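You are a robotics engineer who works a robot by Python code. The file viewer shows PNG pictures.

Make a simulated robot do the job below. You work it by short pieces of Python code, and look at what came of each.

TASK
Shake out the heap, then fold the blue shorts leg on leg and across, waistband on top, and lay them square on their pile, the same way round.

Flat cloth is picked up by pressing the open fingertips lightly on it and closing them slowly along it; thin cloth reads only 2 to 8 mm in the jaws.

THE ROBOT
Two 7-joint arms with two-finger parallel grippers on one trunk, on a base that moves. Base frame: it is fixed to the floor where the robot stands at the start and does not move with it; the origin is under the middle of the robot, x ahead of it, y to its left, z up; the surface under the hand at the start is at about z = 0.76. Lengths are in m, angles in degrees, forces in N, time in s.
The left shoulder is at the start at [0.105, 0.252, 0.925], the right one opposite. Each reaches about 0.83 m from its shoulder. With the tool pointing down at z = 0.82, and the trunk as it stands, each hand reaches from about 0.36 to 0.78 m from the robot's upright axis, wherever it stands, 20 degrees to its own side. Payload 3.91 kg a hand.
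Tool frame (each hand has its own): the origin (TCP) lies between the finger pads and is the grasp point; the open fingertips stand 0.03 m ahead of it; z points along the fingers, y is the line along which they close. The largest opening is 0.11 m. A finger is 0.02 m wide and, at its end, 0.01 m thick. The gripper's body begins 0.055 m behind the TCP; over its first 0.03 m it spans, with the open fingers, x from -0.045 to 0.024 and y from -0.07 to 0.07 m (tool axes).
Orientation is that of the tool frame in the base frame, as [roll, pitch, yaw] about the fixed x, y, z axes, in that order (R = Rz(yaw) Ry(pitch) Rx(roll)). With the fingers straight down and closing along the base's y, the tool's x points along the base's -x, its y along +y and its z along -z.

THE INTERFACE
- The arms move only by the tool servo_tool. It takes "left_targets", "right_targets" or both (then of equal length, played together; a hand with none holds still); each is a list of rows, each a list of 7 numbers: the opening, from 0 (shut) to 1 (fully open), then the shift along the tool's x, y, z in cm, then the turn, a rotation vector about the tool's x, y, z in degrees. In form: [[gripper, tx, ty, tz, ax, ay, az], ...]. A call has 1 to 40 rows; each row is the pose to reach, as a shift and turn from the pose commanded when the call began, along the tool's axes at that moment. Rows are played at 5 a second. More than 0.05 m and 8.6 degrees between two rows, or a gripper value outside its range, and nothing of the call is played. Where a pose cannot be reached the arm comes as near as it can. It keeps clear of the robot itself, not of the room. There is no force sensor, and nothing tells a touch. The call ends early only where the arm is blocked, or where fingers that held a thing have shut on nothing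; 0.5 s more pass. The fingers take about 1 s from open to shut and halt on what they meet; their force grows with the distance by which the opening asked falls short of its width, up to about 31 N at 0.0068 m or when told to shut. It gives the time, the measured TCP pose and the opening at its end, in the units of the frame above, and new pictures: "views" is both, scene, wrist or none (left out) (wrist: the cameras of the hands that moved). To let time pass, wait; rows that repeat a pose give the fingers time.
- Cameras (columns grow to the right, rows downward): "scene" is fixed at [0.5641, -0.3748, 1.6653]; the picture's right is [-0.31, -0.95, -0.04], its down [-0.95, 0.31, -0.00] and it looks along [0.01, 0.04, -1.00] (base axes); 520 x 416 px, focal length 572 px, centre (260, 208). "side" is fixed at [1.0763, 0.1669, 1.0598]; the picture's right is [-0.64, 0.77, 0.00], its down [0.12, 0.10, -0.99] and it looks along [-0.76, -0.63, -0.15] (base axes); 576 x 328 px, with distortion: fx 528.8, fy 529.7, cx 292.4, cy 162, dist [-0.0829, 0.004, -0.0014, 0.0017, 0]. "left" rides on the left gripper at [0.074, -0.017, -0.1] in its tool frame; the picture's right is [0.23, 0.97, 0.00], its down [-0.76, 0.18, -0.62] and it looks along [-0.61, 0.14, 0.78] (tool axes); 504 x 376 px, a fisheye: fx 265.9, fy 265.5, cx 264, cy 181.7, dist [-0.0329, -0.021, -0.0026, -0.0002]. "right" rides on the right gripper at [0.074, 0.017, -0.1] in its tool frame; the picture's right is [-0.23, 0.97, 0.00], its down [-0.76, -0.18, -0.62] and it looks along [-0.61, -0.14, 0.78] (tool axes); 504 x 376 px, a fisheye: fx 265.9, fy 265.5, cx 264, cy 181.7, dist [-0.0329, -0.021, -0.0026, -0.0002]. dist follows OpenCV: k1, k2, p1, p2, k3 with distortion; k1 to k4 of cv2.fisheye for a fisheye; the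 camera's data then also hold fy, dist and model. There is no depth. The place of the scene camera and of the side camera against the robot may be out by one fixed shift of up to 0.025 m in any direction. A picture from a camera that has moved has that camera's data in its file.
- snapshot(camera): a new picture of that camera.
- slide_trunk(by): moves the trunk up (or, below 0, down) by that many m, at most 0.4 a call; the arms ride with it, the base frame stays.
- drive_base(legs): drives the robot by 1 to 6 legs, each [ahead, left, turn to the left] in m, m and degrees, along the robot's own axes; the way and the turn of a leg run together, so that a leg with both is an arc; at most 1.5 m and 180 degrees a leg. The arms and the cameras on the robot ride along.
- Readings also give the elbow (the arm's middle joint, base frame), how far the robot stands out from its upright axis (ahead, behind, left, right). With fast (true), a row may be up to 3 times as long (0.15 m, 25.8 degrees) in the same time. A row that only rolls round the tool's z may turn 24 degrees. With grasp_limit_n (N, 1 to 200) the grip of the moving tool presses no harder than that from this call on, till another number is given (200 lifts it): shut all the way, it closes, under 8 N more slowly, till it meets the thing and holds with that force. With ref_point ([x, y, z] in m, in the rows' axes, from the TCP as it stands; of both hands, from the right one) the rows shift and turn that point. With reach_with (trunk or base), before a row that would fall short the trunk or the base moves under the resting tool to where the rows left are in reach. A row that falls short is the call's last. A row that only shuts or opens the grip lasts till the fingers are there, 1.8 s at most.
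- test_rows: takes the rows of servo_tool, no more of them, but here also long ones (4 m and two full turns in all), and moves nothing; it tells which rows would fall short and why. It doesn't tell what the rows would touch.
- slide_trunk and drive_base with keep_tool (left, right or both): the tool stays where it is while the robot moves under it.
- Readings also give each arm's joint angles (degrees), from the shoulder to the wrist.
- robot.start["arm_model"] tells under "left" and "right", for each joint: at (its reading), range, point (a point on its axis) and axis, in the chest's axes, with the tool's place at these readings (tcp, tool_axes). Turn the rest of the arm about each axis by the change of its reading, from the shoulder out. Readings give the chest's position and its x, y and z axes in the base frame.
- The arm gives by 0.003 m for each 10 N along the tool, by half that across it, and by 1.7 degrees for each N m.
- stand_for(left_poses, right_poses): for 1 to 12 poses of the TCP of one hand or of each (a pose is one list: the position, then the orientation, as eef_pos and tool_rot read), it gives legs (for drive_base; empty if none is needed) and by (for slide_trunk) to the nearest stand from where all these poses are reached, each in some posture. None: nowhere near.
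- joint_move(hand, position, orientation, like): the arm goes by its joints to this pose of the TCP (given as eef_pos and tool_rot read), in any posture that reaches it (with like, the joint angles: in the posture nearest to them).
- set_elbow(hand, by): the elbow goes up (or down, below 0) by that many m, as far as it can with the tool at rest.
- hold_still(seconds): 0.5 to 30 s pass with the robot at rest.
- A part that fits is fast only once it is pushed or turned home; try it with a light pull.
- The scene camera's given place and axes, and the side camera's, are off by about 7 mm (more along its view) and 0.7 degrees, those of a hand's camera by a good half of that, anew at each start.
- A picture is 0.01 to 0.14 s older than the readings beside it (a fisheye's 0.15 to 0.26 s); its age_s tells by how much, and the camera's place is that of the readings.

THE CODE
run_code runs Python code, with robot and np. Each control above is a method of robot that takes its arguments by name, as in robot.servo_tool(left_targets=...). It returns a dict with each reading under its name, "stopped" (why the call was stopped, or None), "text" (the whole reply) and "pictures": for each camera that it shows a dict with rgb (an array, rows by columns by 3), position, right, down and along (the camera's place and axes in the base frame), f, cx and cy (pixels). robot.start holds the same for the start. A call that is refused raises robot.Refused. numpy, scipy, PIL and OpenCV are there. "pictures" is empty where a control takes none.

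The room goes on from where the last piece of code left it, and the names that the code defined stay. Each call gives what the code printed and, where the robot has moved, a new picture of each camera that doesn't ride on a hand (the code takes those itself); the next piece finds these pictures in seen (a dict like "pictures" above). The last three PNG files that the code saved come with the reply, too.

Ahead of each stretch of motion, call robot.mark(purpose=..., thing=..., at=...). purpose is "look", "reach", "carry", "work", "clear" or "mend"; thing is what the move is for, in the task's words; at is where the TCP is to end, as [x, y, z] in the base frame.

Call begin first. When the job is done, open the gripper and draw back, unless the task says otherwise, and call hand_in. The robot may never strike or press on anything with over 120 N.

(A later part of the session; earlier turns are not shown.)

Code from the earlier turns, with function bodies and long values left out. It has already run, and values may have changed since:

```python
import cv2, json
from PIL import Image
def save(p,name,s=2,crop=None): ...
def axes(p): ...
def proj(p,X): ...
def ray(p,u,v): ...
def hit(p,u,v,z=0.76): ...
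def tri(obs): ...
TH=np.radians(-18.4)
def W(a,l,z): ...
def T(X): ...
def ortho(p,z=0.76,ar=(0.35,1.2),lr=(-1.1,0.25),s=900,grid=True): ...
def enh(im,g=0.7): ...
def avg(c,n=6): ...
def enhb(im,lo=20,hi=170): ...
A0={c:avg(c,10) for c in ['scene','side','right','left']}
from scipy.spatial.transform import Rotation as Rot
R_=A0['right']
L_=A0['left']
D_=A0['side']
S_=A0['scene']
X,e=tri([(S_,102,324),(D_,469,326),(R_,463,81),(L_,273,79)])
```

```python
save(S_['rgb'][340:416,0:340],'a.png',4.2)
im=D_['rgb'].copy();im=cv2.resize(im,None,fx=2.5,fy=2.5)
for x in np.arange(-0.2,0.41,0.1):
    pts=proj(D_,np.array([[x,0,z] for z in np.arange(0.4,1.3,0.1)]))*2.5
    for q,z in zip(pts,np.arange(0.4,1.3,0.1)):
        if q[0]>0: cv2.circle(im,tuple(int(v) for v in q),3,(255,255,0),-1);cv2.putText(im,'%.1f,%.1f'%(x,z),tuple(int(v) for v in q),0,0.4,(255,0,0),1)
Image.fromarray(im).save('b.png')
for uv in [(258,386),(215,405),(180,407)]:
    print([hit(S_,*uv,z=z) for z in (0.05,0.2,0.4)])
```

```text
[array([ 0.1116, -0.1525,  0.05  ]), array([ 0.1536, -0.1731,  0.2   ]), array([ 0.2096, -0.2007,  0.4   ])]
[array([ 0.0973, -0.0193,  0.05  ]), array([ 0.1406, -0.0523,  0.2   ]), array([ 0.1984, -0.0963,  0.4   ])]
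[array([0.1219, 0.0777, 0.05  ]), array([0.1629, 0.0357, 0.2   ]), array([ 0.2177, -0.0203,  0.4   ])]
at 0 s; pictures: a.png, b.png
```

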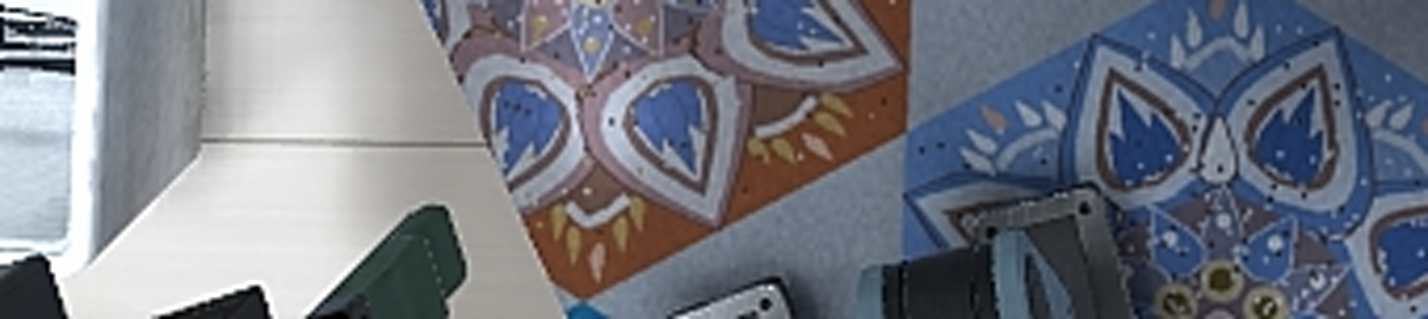

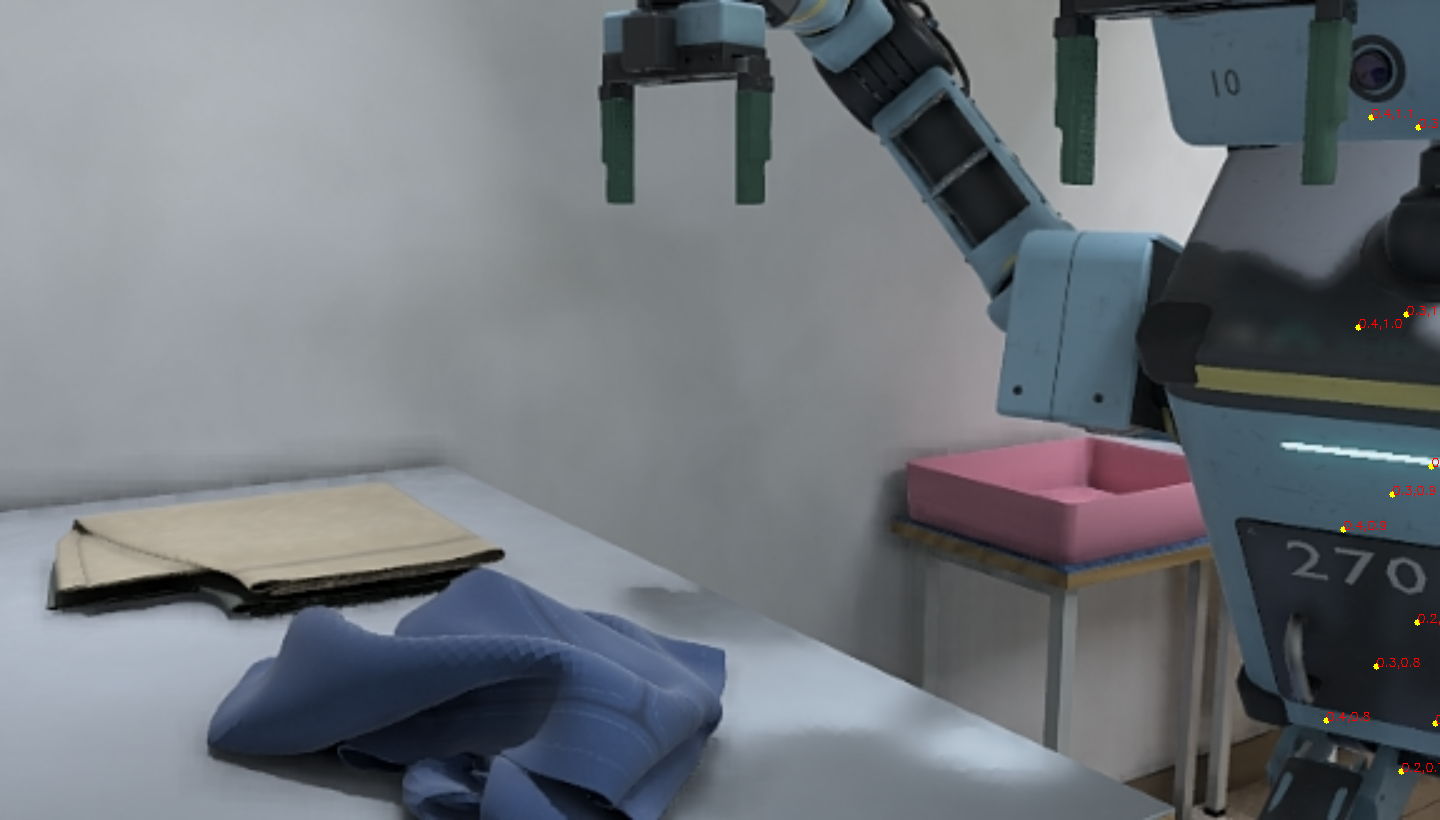

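```python
from scipy.optimize import least_squares
from scipy.spatial.transform import Slerp
AM=robot.start['arm_model']
def rodr(ax,t):
    x,y,z=ax;K=np.array([[0,-z,y],[z,0,-x],[-y,x,0]]);return np.eye(3)+np.sin(t)*K+(1-np.cos(t))*K@K
AMn={h:dict(at=np.array(AM[h]['at']),pt=np.array(AM[h]['point']),ax=np.array(AM[h]['axis'])/np.linalg.norm(AM[h]['axis'],axis=1)[:,None],tcp=np.array(AM[h]['tcp']),ta=np.array(AM[h]['tool_axes']).T,rg=np.array(AM[h]['range'])) for h in AM}
def fkc(h,q,full=False):
    m=AMn[h];R=np.eye(3);t=np.zeros(3);pts=[];axs=[]
    for i in range(7):
        pts.append(R@m['pt'][i]+t);axs.append(R@m['ax'][i])
        Ri=rodr(m['ax'][i],np.radians(q[i]-m['at'][i]));ti=m['pt'][i]-Ri@m['pt'][i]
        t=R@ti+t;R=R@Ri
    if full: return R@m['tcp']+t,R@m['ta'],np.array(pts),np.array(axs)
    return R@m['tcp']+t,R@m['ta']
def chest(r): return np.array(r['chest position']),np.array(r['chest axes']).T
def chest_at(a,l,hd=0,dz=0,bow=39.8,xo=0.09):
    Rz=Rot.from_euler('z',np.degrees(TH)+hd,degrees=True).as_matrix()
    return W(a,l,0)+Rz@np.array([xo,0,0.9376+dz]),Rz@Rot.from_euler('y',bow,degrees=True).as_matrix()
def ik(h,p,R,ch,q0,it=60,marg=3):
    m=AMn[h];pc=ch[1].T@(p-ch[0]);Rc=ch[1].T@R;q=np.array(q0,float);lo=m['rg'][:,0]+marg;hi=m['rg'][:,1]-marg;mid=(lo+hi)/2
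    q=np.clip(q,lo,hi)
    for k in range(it):
        x,Rx,pts,axs=fkc(h,q,True)
        e=np.r_[pc-x,0.25*Rot.from_matrix(Rc@Rx.T).as_rotvec()]
        if np.linalg.norm(e)<3e-4:break
        J=np.r_[np.cross(axs,x-pts).T,0.25*axs.T]
        w=np.ones(7)
        for _ in range(3):
            Jw=J*w;dq=np.degrees(w*(Jw.T@np.linalg.solve(Jw@Jw.T+1e-4*np.eye(6),e)))
            b=((q<=lo+1e-6)&(dq<0))|((q>=hi-1e-6)&(dq>0))
            if not b.any():break
            w[b]=0
        dq*=min(1,20/max(1e-9,np.abs(dq).max()));q=np.clip(q+dq,lo,hi)
    return q,np.linalg.norm(e)
ST=robot.start
ch=chest(ST)
for h in['left','right']:
    x,Rx=fkc(h,ST[h+'_joint angles']);print(ch[0]+ch[1]@x,Rot.from_matrix(ch[1]@Rx).as_euler('xyz',degrees=True))
    x,Rx,pts,axs=fkc(h,[0,0,0,0,0,0,0],True);print(pts,axs,x,Rx)
# tool orientation in the table frame: yaw (deg, 0 = closing along the table's length, camera toward robot), lean = fingers tipped toward azimuth az
RT=Rot.from_euler('z',TH).as_matrix()
R0=np.array([[-1,0,0],[0,1,0],[0,0,-1.]])
def ori(yaw=0,lean=0,az=0):
    axl=np.array([np.sin(np.radians(az)),-np.cos(np.radians(az)),0])
    return RT@rodr(axl,np.radians(lean))@Rot.from_euler('z',yaw,degrees=True).as_matrix()@R0
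print(RT.T@ori(0,30,0))
```

```text
[ 0.4234 -0.0719  1.0924] [ 179.8712    0.2506 -179.8566]
[[ 0.02    0.182   0.    ]
 [ 0.02    0.252   0.    ]
 [ 0.02    0.252  -0.0999]
 [ 0.05    0.2521 -0.3328]
 [ 0.02    0.252  -0.4311]
 [ 0.02    0.252  -0.6401]
 [ 0.02    0.252  -0.6951]] [[ 0.     -1.      0.    ]
 [ 1.      0.      0.    ]
 [ 0.     -0.0001  1.    ]
 [ 0.     -1.     -0.0001]
 [-0.0001 -0.0001  1.    ]
 [ 0.     -1.     -0.0001]
 [-0.0001 -0.0002  1.    ]] [ 0.02    0.252  -0.8301] [[-1.     -0.0001  0.0001]
 [-0.0001  1.      0.0002]
 [-0.0001  0.0001 -1.    ]]
[ 0.3735 -0.4532  1.0756] [-179.7244   -0.2076  179.7767]
[[ 0.02   -0.182   0.    ]
 [ 0.02   -0.252   0.    ]
 [ 0.02   -0.252  -0.0999]
 [ 0.0501 -0.252  -0.3328]
 [ 0.02   -0.252  -0.431 ]
 [ 0.0201 -0.252  -0.6399]
 [ 0.0201 -0.2519 -0.695 ]] [[ 0.     -1.      0.    ]
 [-1.      0.     -0.0001]
 [ 0.0001  0.0001 -1.    ]
 [-0.     -1.     -0.0001]
 [ 0.0001  0.0001 -1.    ]
 [ 0.     -1.     -0.0001]
 [ 0.      0.     -1.    ]] [ 0.0201 -0.2519 -0.8299] [[-1.     -0.0001  0.    ]
 [-0.      1.      0.    ]
 [-0.      0.0001 -1.    ]]
[[-0.866  0.     0.5  ]
 [-0.     1.     0.   ]
 [-0.5    0.    -0.866]]
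at 0 s; pictures: none, as the robot has not moved
```

```python
rng=np.random.default_rng(0)
def seeds(h):
    return [[60,30,0,80,0,-60,0],[80,60,-30,80,60,-80,30],[80,60,30,80,-60,-80,-30],[100,80,-60,70,100,-90,50],[100,80,60,70,-100,-90,-50],ST[h+'_joint angles']]
def reach(h,p,R,ch):
    best=(None,9)
    for s in seeds(h):
        q,e=ik(h,p,R,ch,s)
        if e<best[1]:best=(q,e)
        if e<1e-3:break
    return best
for lean in (0,30):
  for z in (0.785,1.25):
    ch=chest_at(0.18,-0.16)
    print('lean',lean,'z',z)
    for a_ in np.arange(1.05,0.44,-0.05):
        print('%.2f'%a_,''.join('#' if reach('left',W(a_,l_,z),ori(0,lean),ch)[1]<1e-3 else '.' for l_ in np.arange(0.15,-0.56,-0.05)))
```

```text
lean 0 z 0.785
1.05 ...............
1.00 ...............
0.95 ...............
0.90 #####..........
0.85 ########.......
0.80 #########......
0.75 ##########.....
0.70 ##########.....
0.65 ###########....
0.60 ###########....
0.55 #.#########....
0.50 .....#####.....
0.45 ......####.....
lean 0 z 1.25
1.05 ...............
1.00 ...............
0.95 ...............
0.90 ...............
0.85 ...............
0.80 ...............
0.75 ...............
0.70 ...............
0.65 ...............
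0.60 ...............
0.55 ...............
0.50 ...............
0.45 ...............
lean 30 z 0.785
1.05 ...............
1.00 #####..........
0.95 ########.......
0.90 #########......
0.85 ##########.....
0.80 ##########.....
0.75 ###########....
0.70 ###########....
0.65 ###########....
0.60 .....#####.....
0.55 ......####.....
0.50 ......####.....
0.45 .......##......
lean 30 z 1.25
1.05 ...............
1.00 ...............
0.95 ...............
0.90 ...............
0.85 ...............
0.80 ...............
0.75 ...............
0.70 ...............
0.65 ...............
0.60 ...............
0.55 ...............
0.50 ##.............
0.45 #..............
at 0 s; pictures: none, as the robot has not moved
```

```python
for uv in [(486,324),(473,327)]: print(T(hit(D_,*uv,z=0.0)))
for z in (0.5,0.6,0.7): print(z,T(hit(D_,428,231,z=z)),T(hit(D_,357,209,z=z)))
```

```text
[-0.8989 -0.8814  0.    ]
[-0.8277 -0.8946  0.    ]
0.5 [-0.4771 -0.8575  0.5   ] [-0.4685 -1.2717  0.5   ]
0.6 [-0.2188 -0.6154  0.6   ] [-0.2118 -0.9556  0.6   ]
0.7 [ 0.0394 -0.3732  0.7   ] [ 0.0449 -0.6394  0.7   ]
at 0 s; pictures: none, as the robot has not moved
```

```python
LAST={}
def upd(r):
    LAST.update({k:v for k,v in r.items() if k not in('pictures','text')});return r
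def show(r=None):
    r=r or LAST
    print('stopped',r.get('stopped'),'clock',r.get('clock'))
    for h in('left','right'):
        print(h,'T',T(r[h+'_eef_pos']),'rot',r[h+'_tool_rot'],'w',r[h+'_gripper_width'],'q',r[h+'_joint angles'],'elb',T(r[h+'_elbow']))
    b=r['robot x, y, heading'];print('base',T([b[0],b[1],0])[:2],b[2]-np.degrees(TH),'chest',T(r['chest position']),'bow',np.degrees(np.arcsin(-r['chest axes'][0][2])),r['trunk travel left (down, up)'],r['stands out'])
upd(ST)
def drive_to(a,l,hd=0,**kw):
    b=LAST['robot x, y, heading'];d=W(a,l,0)[:2]-np.array(b[:2]);h0=np.radians(b[2]);turn=np.degrees(TH)+hd-b[2]
    c,s=np.cos(h0),np.sin(h0);d=np.array([c*d[0]+s*d[1],-s*d[0]+c*d[1]])
    t=np.radians(turn)
    if abs(t)>1e-3:
        V=np.array([[np.sin(t),-(1-np.cos(t))],[1-np.cos(t),np.sin(t)]])/t;d=np.linalg.solve(V,d)
    return upd(robot.drive_base(legs=[[float(d[0]),float(d[1]),float(turn)]],**kw))
robot.mark(purpose='reach',thing='blue shorts (the heap)',at=list(W(0.60,-0.2,1.09)))
r=drive_to(0.17,-0.14);print(r['text']);show()
H1={c:avg(c,3) for c in['left','right']}
save(H1['left'],'a.png',2.5)
```

```text
clock: 2.5
left_eef_pos: [0.4925, -0.3886, 1.0926]
left_tool_rot: [179.9, 0.3, 161.7]
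left_gripper_width: 0.11
left_joint angles: [168.4, -5.5, -73.6, 62.8, 121.6, -115.5, 81.4]
left_elbow: [0.5129, -0.1168, 1.1359]
right_eef_pos: [0.3237, -0.7337, 1.0759]
right_tool_rot: [-179.7, -0.2, 161.2]
right_gripper_width: 0.11
right_joint angles: [52.2, 136.5, 7.5, 94.7, 138.6, -104.2, 9.1]
right_elbow: [0.0399, -0.6649, 1.17]
trunk travel left (down, up): [-0.185, 0.329]
robot x, y, heading: [0.1129, -0.1856, -18.6]
stands out: [0.47, 0.32, 0.31, 0.55]
chest position: [0.1991, -0.2138, 0.9378]
chest axes: [[0.728, -0.2443, -0.6406], [0.3182, 0.948, 0.0001], [0.6072, -0.2039, 0.7679]]
stopped None clock 2.5
left T [ 0.59   -0.2133  1.0926] rot [179.9, 0.3, 161.7] w 0.11 q [168.4, -5.5, -73.6, 62.8, 121.6, -115.5, 81.4] elb [0.5235 0.0511 1.1359]
right T [ 0.5387 -0.594   1.0759] rot [-179.7, -0.2, 161.2] w 0.11 q [52.2, 136.5, 7.5, 94.7, 138.6, -104.2, 9.1] elb [ 0.2477 -0.6183  1.17  ]
base [ 0.1657 -0.1405] -0.1999999999999993 chest [ 0.2564 -0.14    0.9378] bow 39.83657455046805 [-0.185, 0.329] [0.47, 0.32, 0.31, 0.55]
at 2 s; pictures: scene, side, a.png
```

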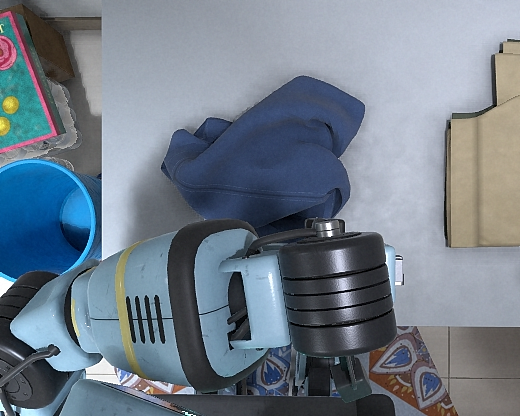

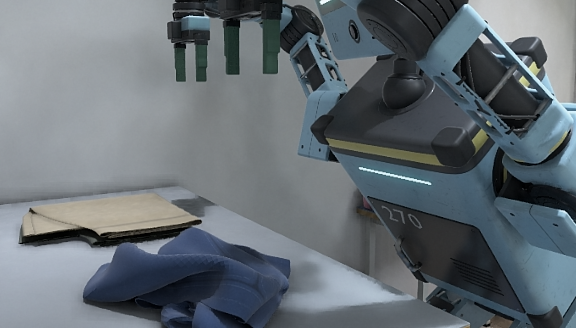

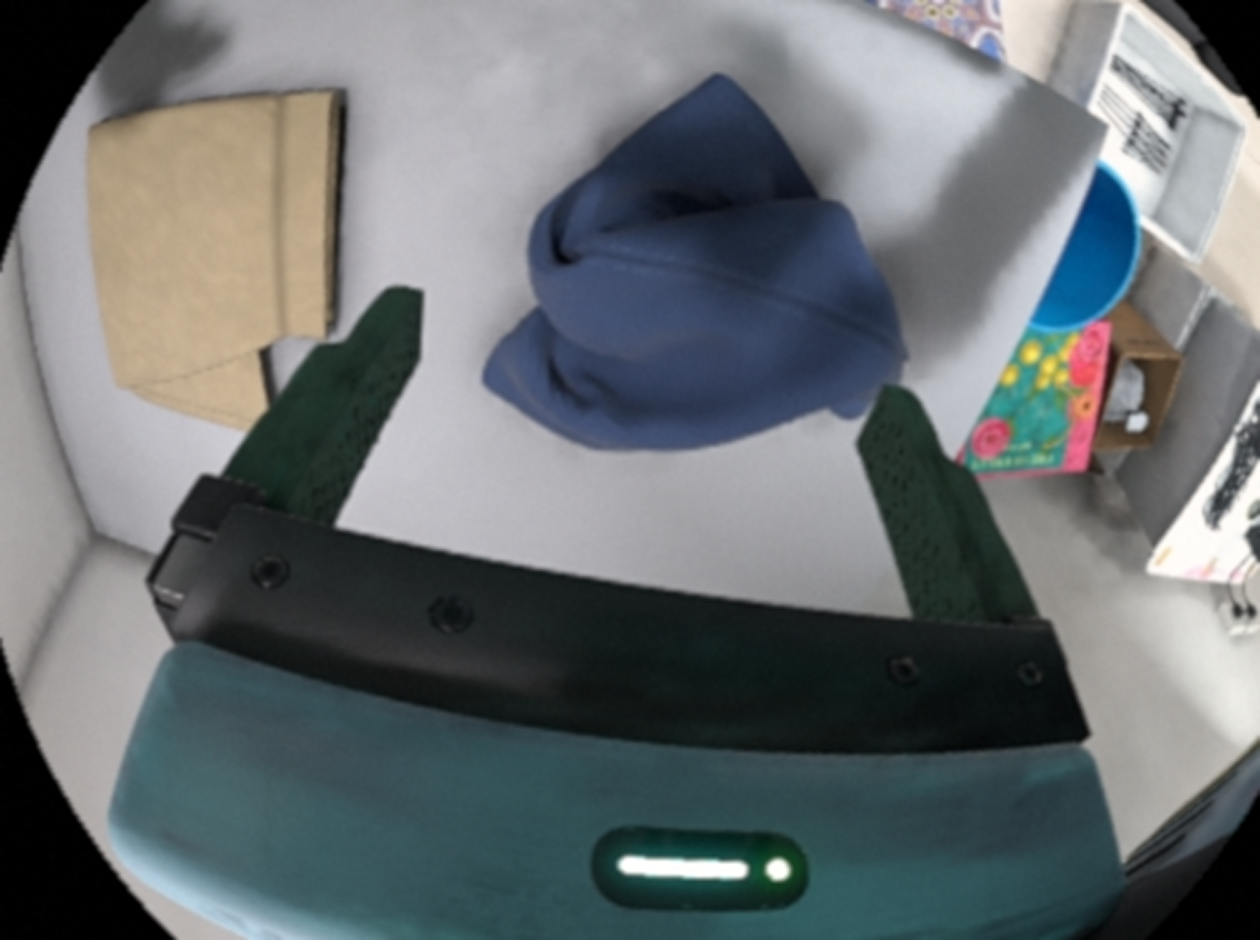

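```python
CMD={};GR={'left':1.0,'right':1.0}
def sync(hs=('left','right')):
    for h in hs: CMD[h]=(np.array(LAST[h+'_eef_pos']),Rot.from_euler('xyz',LAST[h+'_tool_rot'],degrees=True).as_matrix())
sync()
def seg(p0,R0_,g0,p1,R1,g1,n):
    rv=Rot.from_matrix(R0_.T@R1).as_rotvec()
    return [(p0+(p1-p0)*t,R0_@Rot.from_rotvec(rv*t).as_matrix(),g0+(g1-g0)*t) for t in np.arange(1,n+1)/n]
def nst(p0,R0_,p1,R1,ds,da):
    return max(1,int(np.ceil(max(np.linalg.norm(p1-p0)/ds,np.degrees(Rot.from_matrix(R0_.T@R1).magnitude())/da)-1e-6)))
def path(left=None,right=None,ds=0.04,da=7.5,ns=None,start=None):
    # way points: (table xyz, R or None, grip or None)
    wp={h:w for h,w in(('left',left),('right',right)) if w}
    cur={h:(start[h] if start else (*CMD[h],GR[h])) for h in wp};out={h:[] for h in wp}
    for i in range(len(next(iter(wp.values())))):
        tg={}
        for h in wp:
            p,R,g=wp[h][i];tg[h]=(W(*p) if p is not None else cur[h][0],cur[h][1] if R is None else R,cur[h][2] if g is None else g)
        d=ds[i] if isinstance(ds,(list,tuple)) else ds
        n=max(nst(*cur[h][:2],*tg[h][:2],d,da) for h in wp)
        if ns and ns[i]: n=ns[i]
        for h in wp: out[h]+=seg(*cur[h],*tg[h],n);cur[h]=tg[h]
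    return out
def rows(pp):
    o={}
    for h in pp:
        p0,Rc=CMD[h]
        o[h+'_targets']=[[float(np.clip(g,0,1))]+[float(v) for v in np.r_[100*Rc.T@(p-p0),np.degrees(Rot.from_matrix(Rc.T@R).as_rotvec())]] for p,R,g in pp[h]]
    return o
def test(pp):
    print(len(next(iter(pp.values()))),'rows:',robot.test_rows(**rows(pp))['text'])
def go(pp,**kw):
    r=upd(robot.servo_tool(**rows(pp),**kw))
    for h in pp:
        CMD[h]=pp[h][-1][:2];GR[h]=pp[h][-1][2]
        e=np.array(r[h+'_eef_pos'])-CMD[h][0]
        ea=np.degrees(Rot.from_matrix(CMD[h][1].T@Rot.from_euler('xyz',r[h+'_tool_rot'],degrees=True).as_matrix()).magnitude())
        print(h,'err mm',1000*T(e),'deg %.1f'%ea)
    if r['stopped']: print('STOPPED',r['text'])
    show();return r
def sim(pp,ch=None,q0=None):
    ch=ch or chest(LAST);res={}
    for h in pp:
        q=np.array((q0 or {}).get(h,LAST[h+'_joint angles']));es=[]
        for p,R,g in pp[h]:
            q,e=ik(h,p,R,ch,q,marg=1);es.append(e)
        print(h,'max err %.4f at %d'%(max(es),np.argmax(es)),'q end',np.round(q));res[h]=q
    return res
pp=path(left=[((0.78,0.04,0.96),ori(-90,0),1)])
sim(pp);test(pp)
Image.fromarray(ortho(H1['right'],z=0.79,ar=(0.45,1.05),lr=(-0.95,-0.2),s=1500)).save('a.png')
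save(H1['right'],'b.png',2.5)
```

```text
left max err 0.0000 at 1 q end [ 147.   26.  -78.   70.   99. -113.  -42.]
13 rows: every row is in reach
at 2 s; pictures: scene, side, a.png, b.png
```

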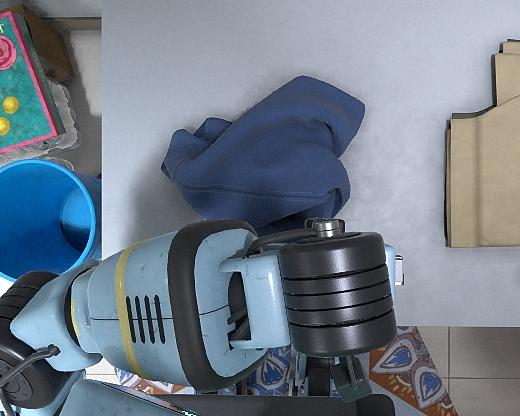

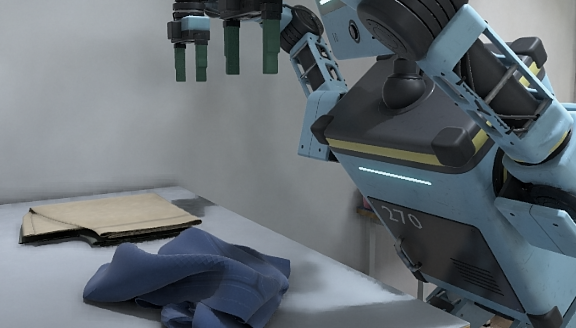

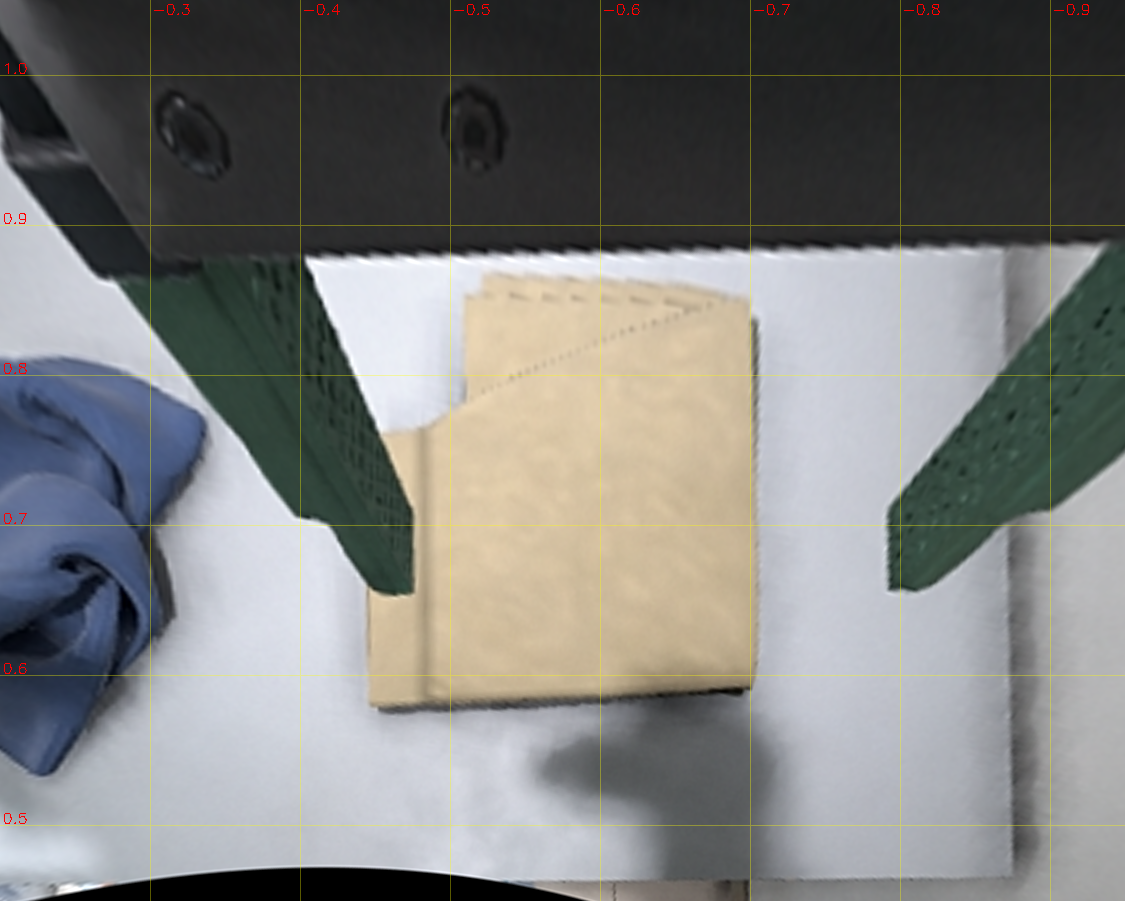

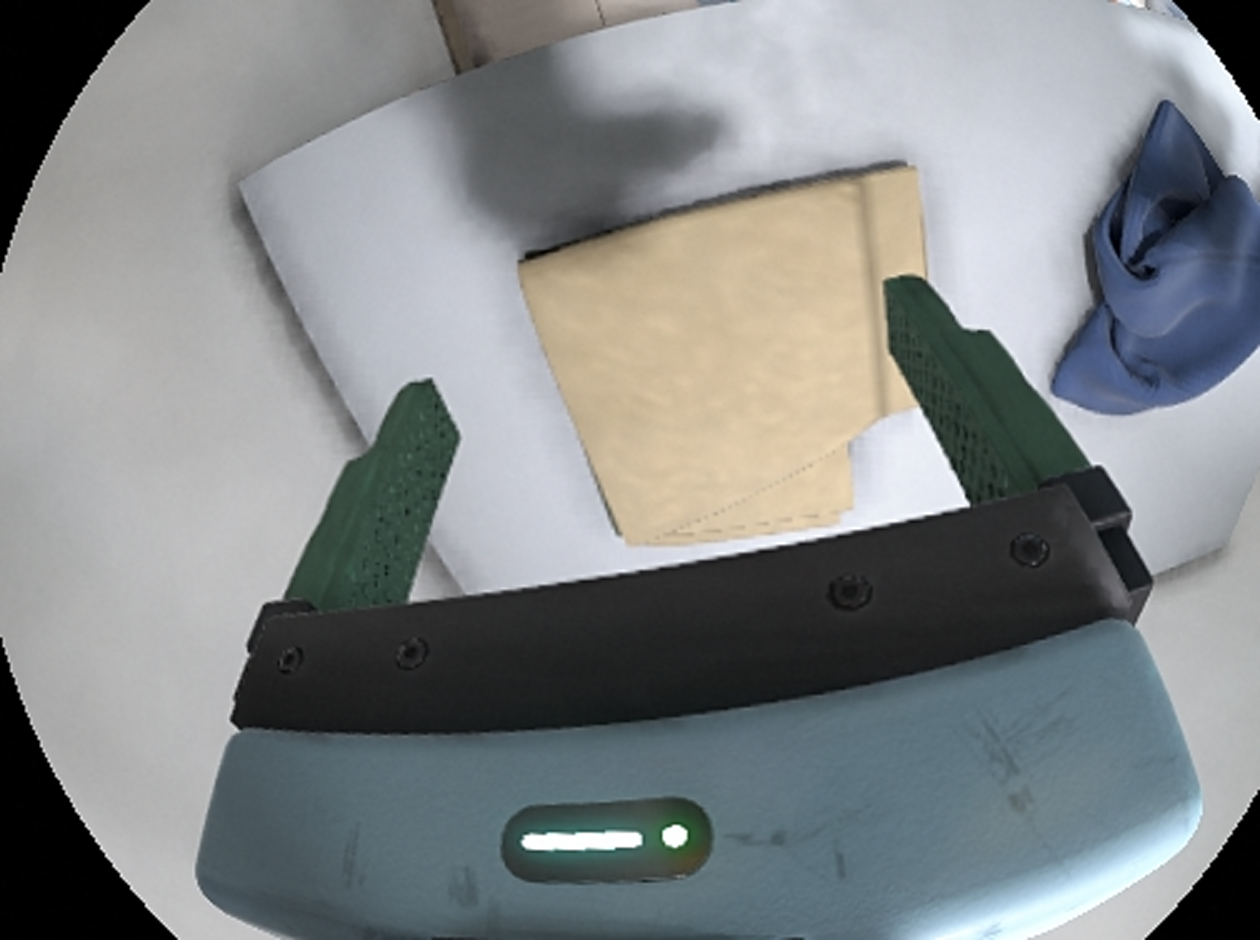

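```python
pp=path(left=[((0.81,0.0,0.93),ori(-110,0),0.7)])
test(pp)
robot.mark(purpose='reach',thing='waistband of the blue shorts',at=list(W(0.81,0.0,0.93)))
r=go(pp)
H2=avg('left',8)
save(H2,'a.png',2.5)
```

```text
15 rows: every row is in reach
left err mm [ 0.1758  0.1383 -0.6   ] deg 0.4
stopped None clock 5.9
left T [0.8102 0.0001 0.9294] rot [-179.7, 0.3, 51.6] w 0.0767 q [145.8, 17.9, -81.9, 60.5, 97.6, -108.7, -64.8] elb [0.5855 0.1854 1.018 ]
right T [ 0.5389 -0.5941  1.076 ] rot [-179.7, -0.2, 161.2] w 0.11 q [52.3, 136.6, 7.6, 94.6, 138.6, -104.3, 9.1] elb [ 0.2479 -0.6184  1.1691]
base [ 0.1659 -0.1406] -0.1999999999999993 chest [ 0.2568 -0.1401  0.9373] bow 39.866427459064525 [-0.185, 0.329] [0.71, 0.32, 0.4, 0.55]
at 6 s; pictures: scene, side, a.png
```

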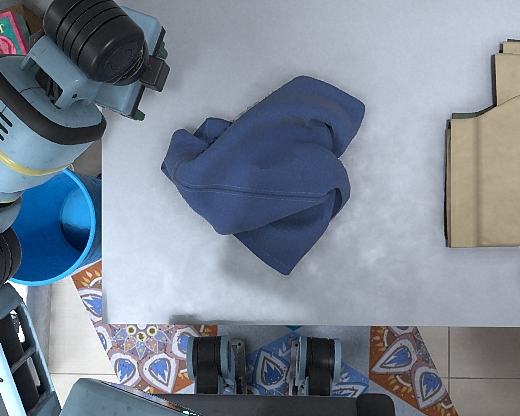

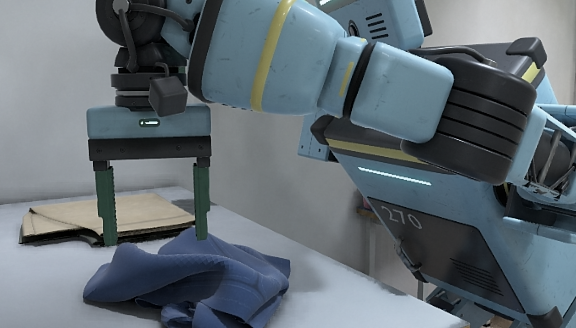

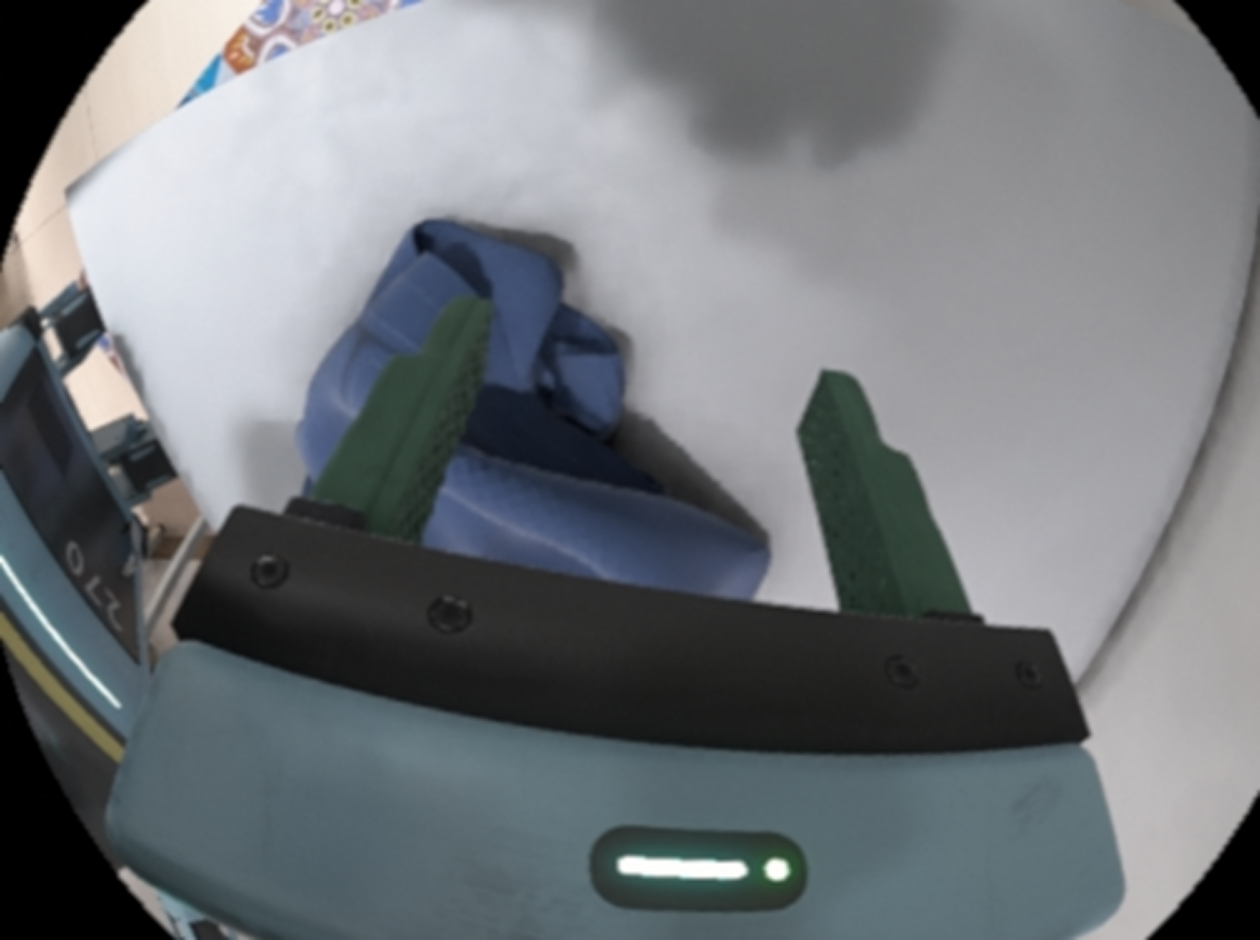

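```python
H2=avg('left',20)
def sharp(im,s=1.3,k=1.5):
    f=im.astype(np.float32);return np.clip(f+k*(f-cv2.GaussianBlur(f,(0,0),s)),0,255).astype(np.uint8)
save(enhb(sharp(H2['rgb'])[75:225,115:315],10,140),'a.png',6.5)
save(enhb(A0['side']['rgb'][285:328,125:275],10,110),'b.png',9)
save(enhb(A0['scene']['rgb'][105:185,155:245],20,120),'c.png',12)
```

```text
at 6 s; pictures: a.png, b.png, c.png
```

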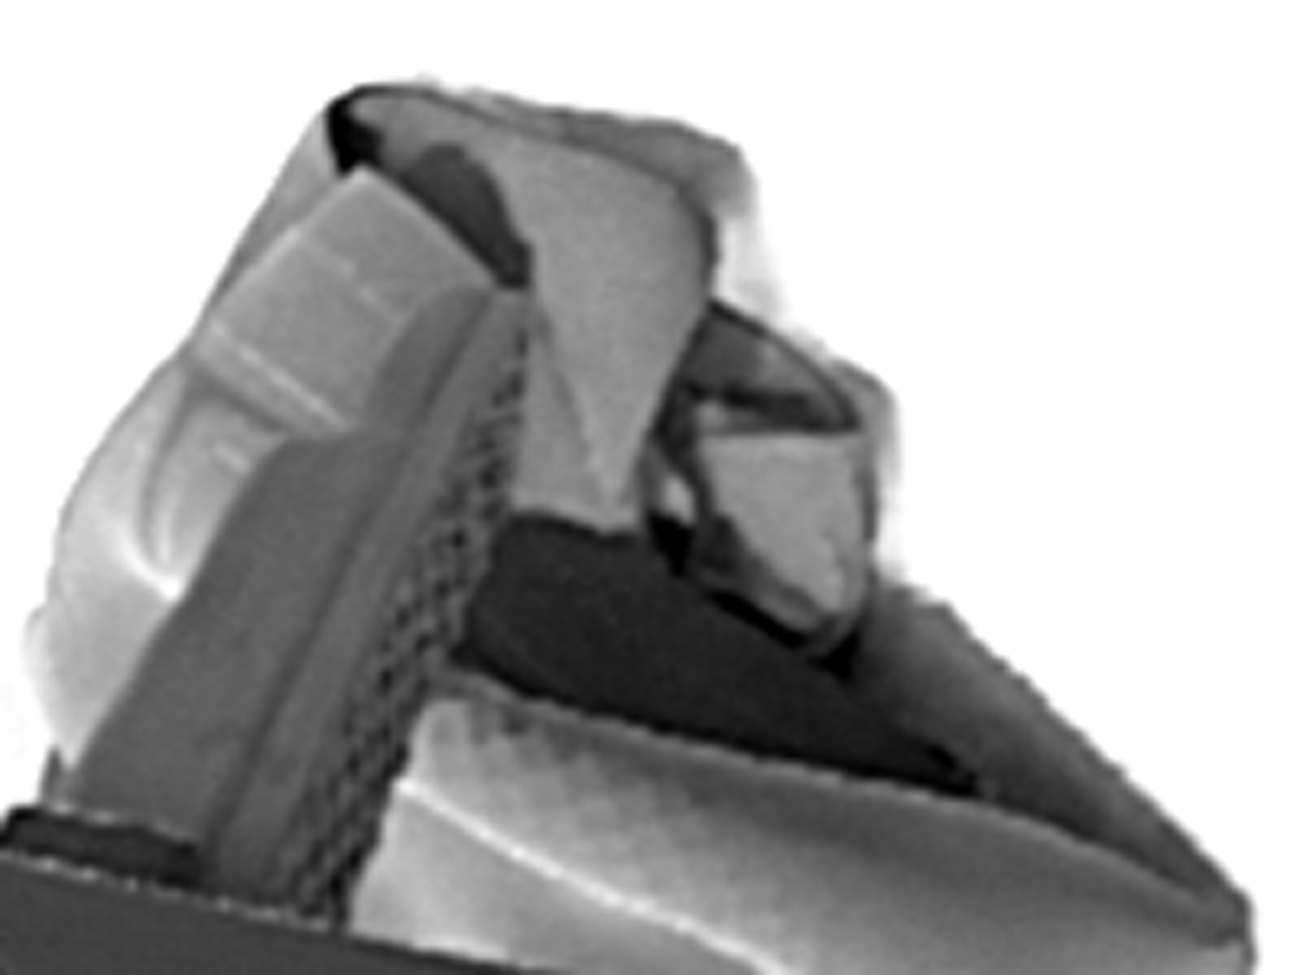

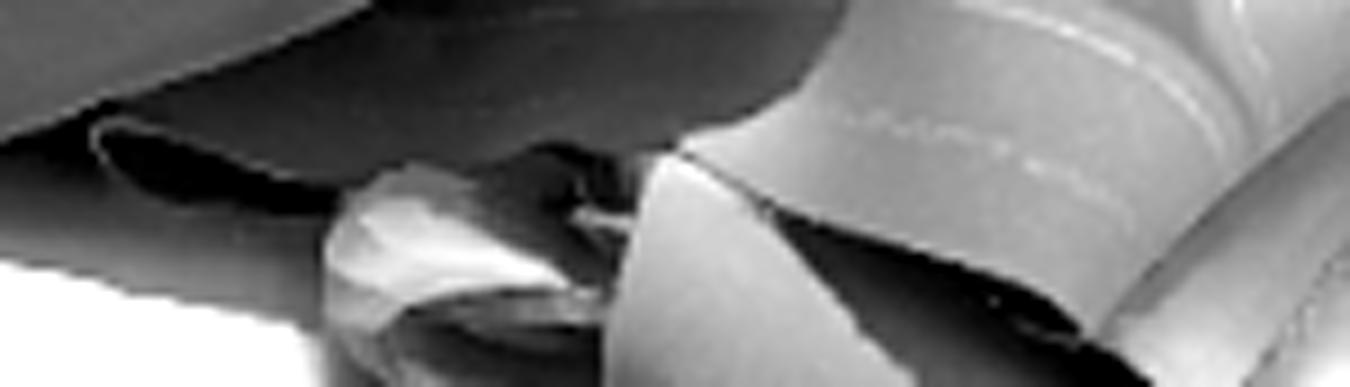

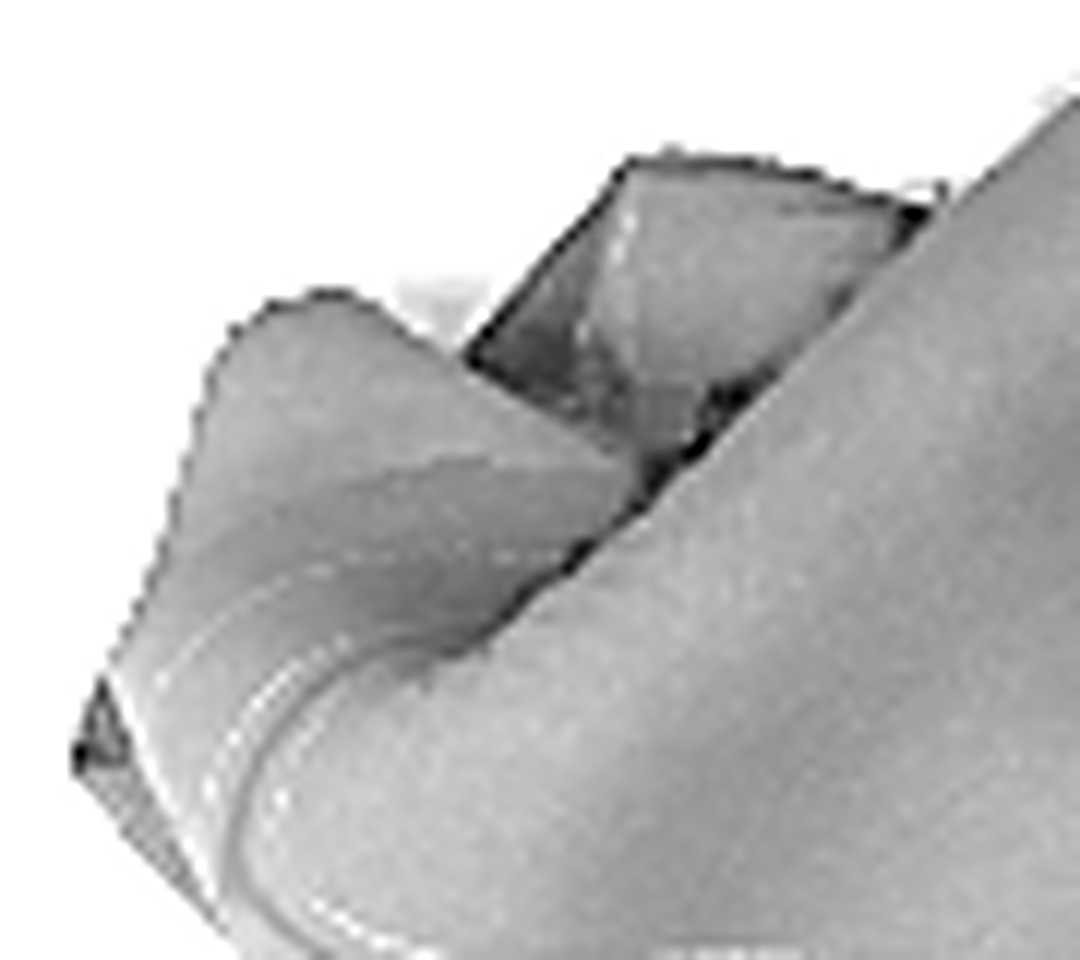

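```python
def pose(h,r=None):
    r=r or LAST;return np.array(r[h+'_eef_pos']),Rot.from_euler('xyz',r[h+'_tool_rot'],degrees=True).as_matrix()
def tipc(h,r=None,w=None,P_=None):
    r=r or LAST;p,R=P_ or pose(h,r);w=r[h+'_gripper_width'] if w is None else w
    return np.array([[p+R@[x,s*(w/2+y),0.03] for x,y in((-0.01,0),(0.01,0),(0.01,0.01),(-0.01,0.01))] for s in(-1,1)])
def overlay(p,polys,s,crop=None,e=False):
    im=p['rgb'];o=np.zeros(2)
    if crop: im=im[crop[1]:crop[3],crop[0]:crop[2]];o=np.array(crop[:2])
    if e: im=enhb(im,10,150)
    im=cv2.resize(np.ascontiguousarray(im),None,fx=s,fy=s,interpolation=cv2.INTER_CUBIC)
    for P_ in polys:
        uv=((proj(p,P_)-o+0.5)*s-0.5).astype(np.int32);cv2.polylines(im,[uv],True,(255,0,0),1)
    return im
S2=avg('scene',4);D2=avg('side',4)
Image.fromarray(overlay(S2,tipc('left'),7,(80,0,200,140))).save('a.png')
Image.fromarray(overlay(D2,tipc('left'),7,(80,170,230,270))).save('b.png')
Image.fromarray(overlay(H2,tipc('left'),4,(110,60,400,240))).save('c.png')
for s,l in [((207.5,118.3),(247.3,141.2)),((232,122.5),(242.7,175)),((161.3,168),(166,91)),((181,129),(224,109)),((303,75.5),(307,220))]:
    X,e=tri([(S2,*s),(H2,*l)]);print(T(X),e)
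```

```text
[ 0.7888 -0.0604  0.7924] [array([-1.1,  2.7]), array([4.2, 1.3])]
[ 0.7797 -0.0983  0.7998] [array([-1.5,  3.7]), array([5.3, 1.6])]
[0.7159 0.0095 0.7939] [array([-0.5,  0.5]), array([0.9, 0.5])]
[ 0.7724 -0.0199  0.7971] [array([-1.4,  2.4]), array([4.1, 1.6])]
[ 0.8539 -0.2079  0.7733] [array([-0.6,  5.3]), array([5.6, 0.9])]
at 6 s; pictures: a.png, b.png, c.png
```

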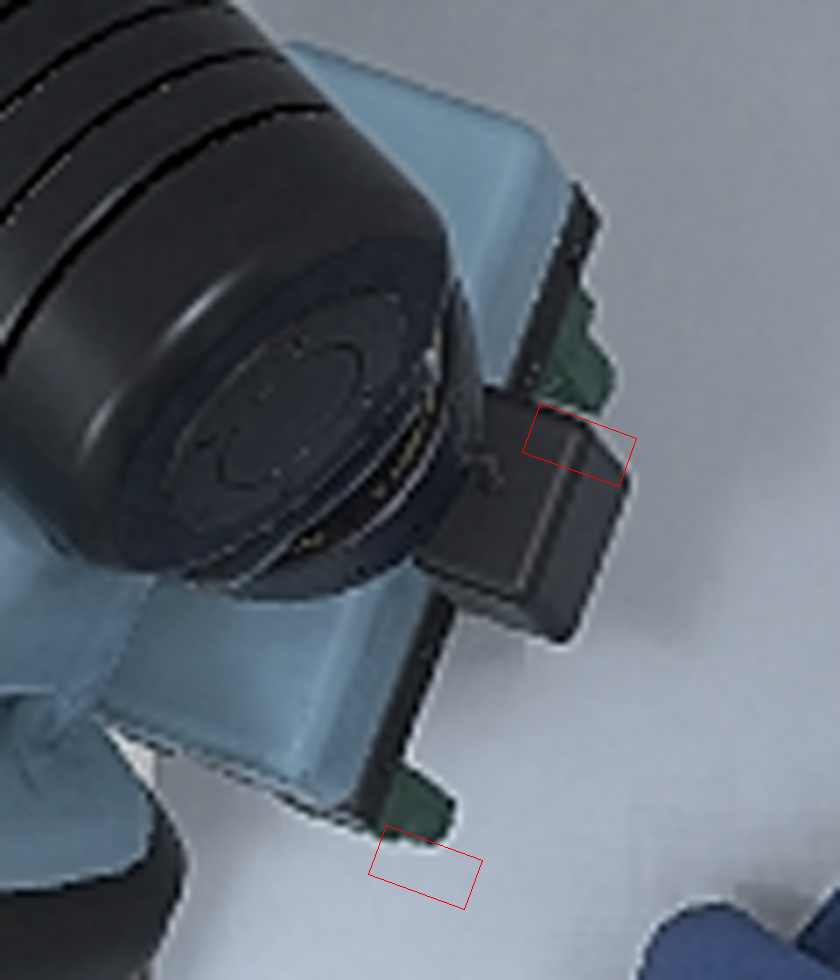

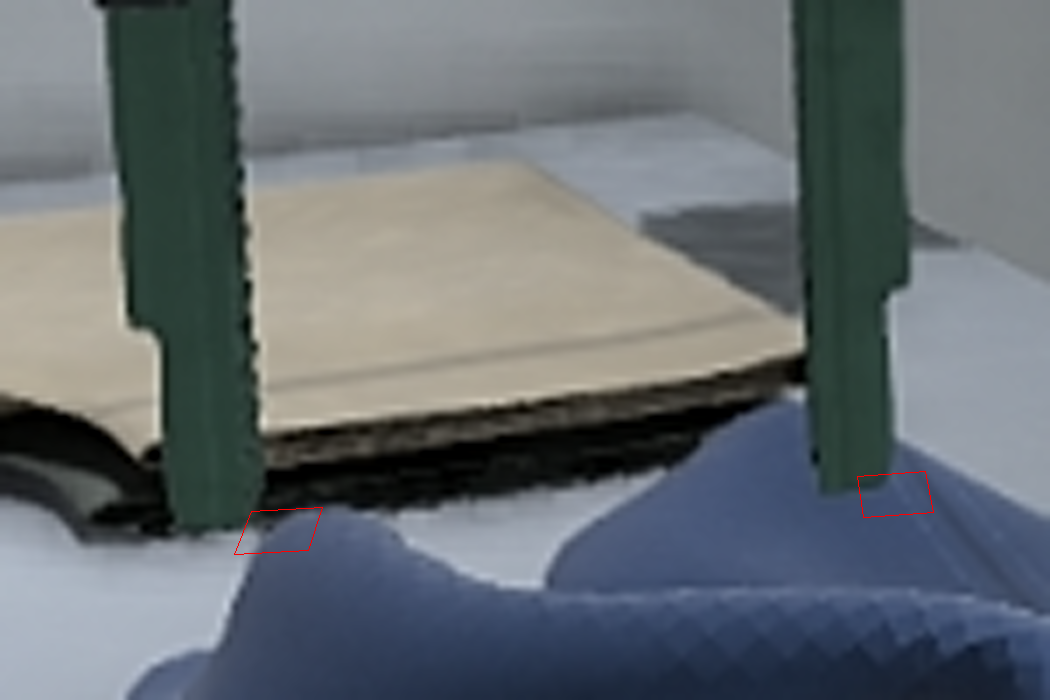

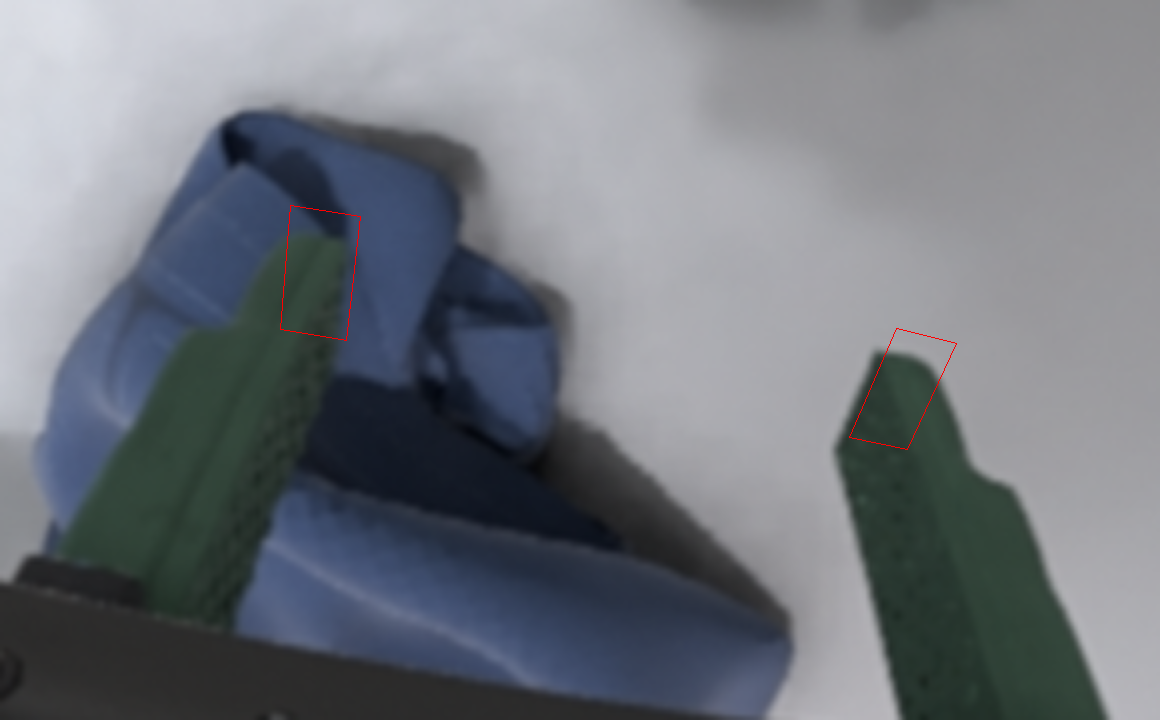

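```python
def crops(items,s=8,h=14):
    out=[]
    for p,u,v in items:
        u0,v0=int(round(u))-h,int(round(v))-h
        im=cv2.copyMakeBorder(p['rgb'],h+5,h+5,h+5,h+5,0)[v0+h+5:v0+3*h+5,u0+h+5:u0+3*h+5]
        im=cv2.resize(np.ascontiguousarray(im),None,fx=s,fy=s,interpolation=cv2.INTER_CUBIC)
        c=(int((u-u0+.5)*s),int((v-v0+.5)*s));cv2.drawMarker(im,c,(255,0,0),0,10,1);out.append(im)
    while len(out)%6: out.append(np.zeros_like(out[0]))
    return np.vstack([np.hstack(out[i:i+6]) for i in range(0,len(out),6)])
for p,n in((R_,'right'),(H1['right'],'right'),(L_,'left'),(H1['left'],'left'),(H2,'left'),(S_,'scene'),(S2,'scene'),(D_,'side'),(D2,'side')): p['cam']=n
PTS={'tc':[(S_,101.5,324),(D_,469,325.5),(R_,463,80.5),(L_,273,79),(H1['left'],442,50),(H2,26,75.5)],
'tr':[(D_,179,186),(R_,18.5,72.5),(H1['right'],95.5,73.5)],
'hem':[(S_,286.5,274.5),(D_,289.5,260),(R_,333,88),(L_,109.5,54),(H1['left'],287,29.5),(H1['right'],466,40)],
'p1':[(S_,451,246.5),(D_,201,220.5),(R_,184,105.5),(H1['left'],134,36),(H1['right'],365.5,66.5)],
'p2':[(D_,155,193.5),(R_,66.5,116),(H1['left'],35.5,51),(H1['right'],207,104.5)],
'p3':[(S_,451,119),(D_,100,234),(R_,191,193),(H1['left'],129.5,133.5)],
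'fr':[(S_,365,107),(R_,252.5,200),(H1['left'],193,151),(H1['right'],421,156)],
'lp':[(S_,161.3,168),(H2,167,90)],
'b1':[(S_,207.5,118.3),(H2,247.3,141.2)]}
Image.fromarray(crops([o for k in PTS for o in PTS[k]])).save('a.png')
```

```text
at 6 s; pictures: a.png
```

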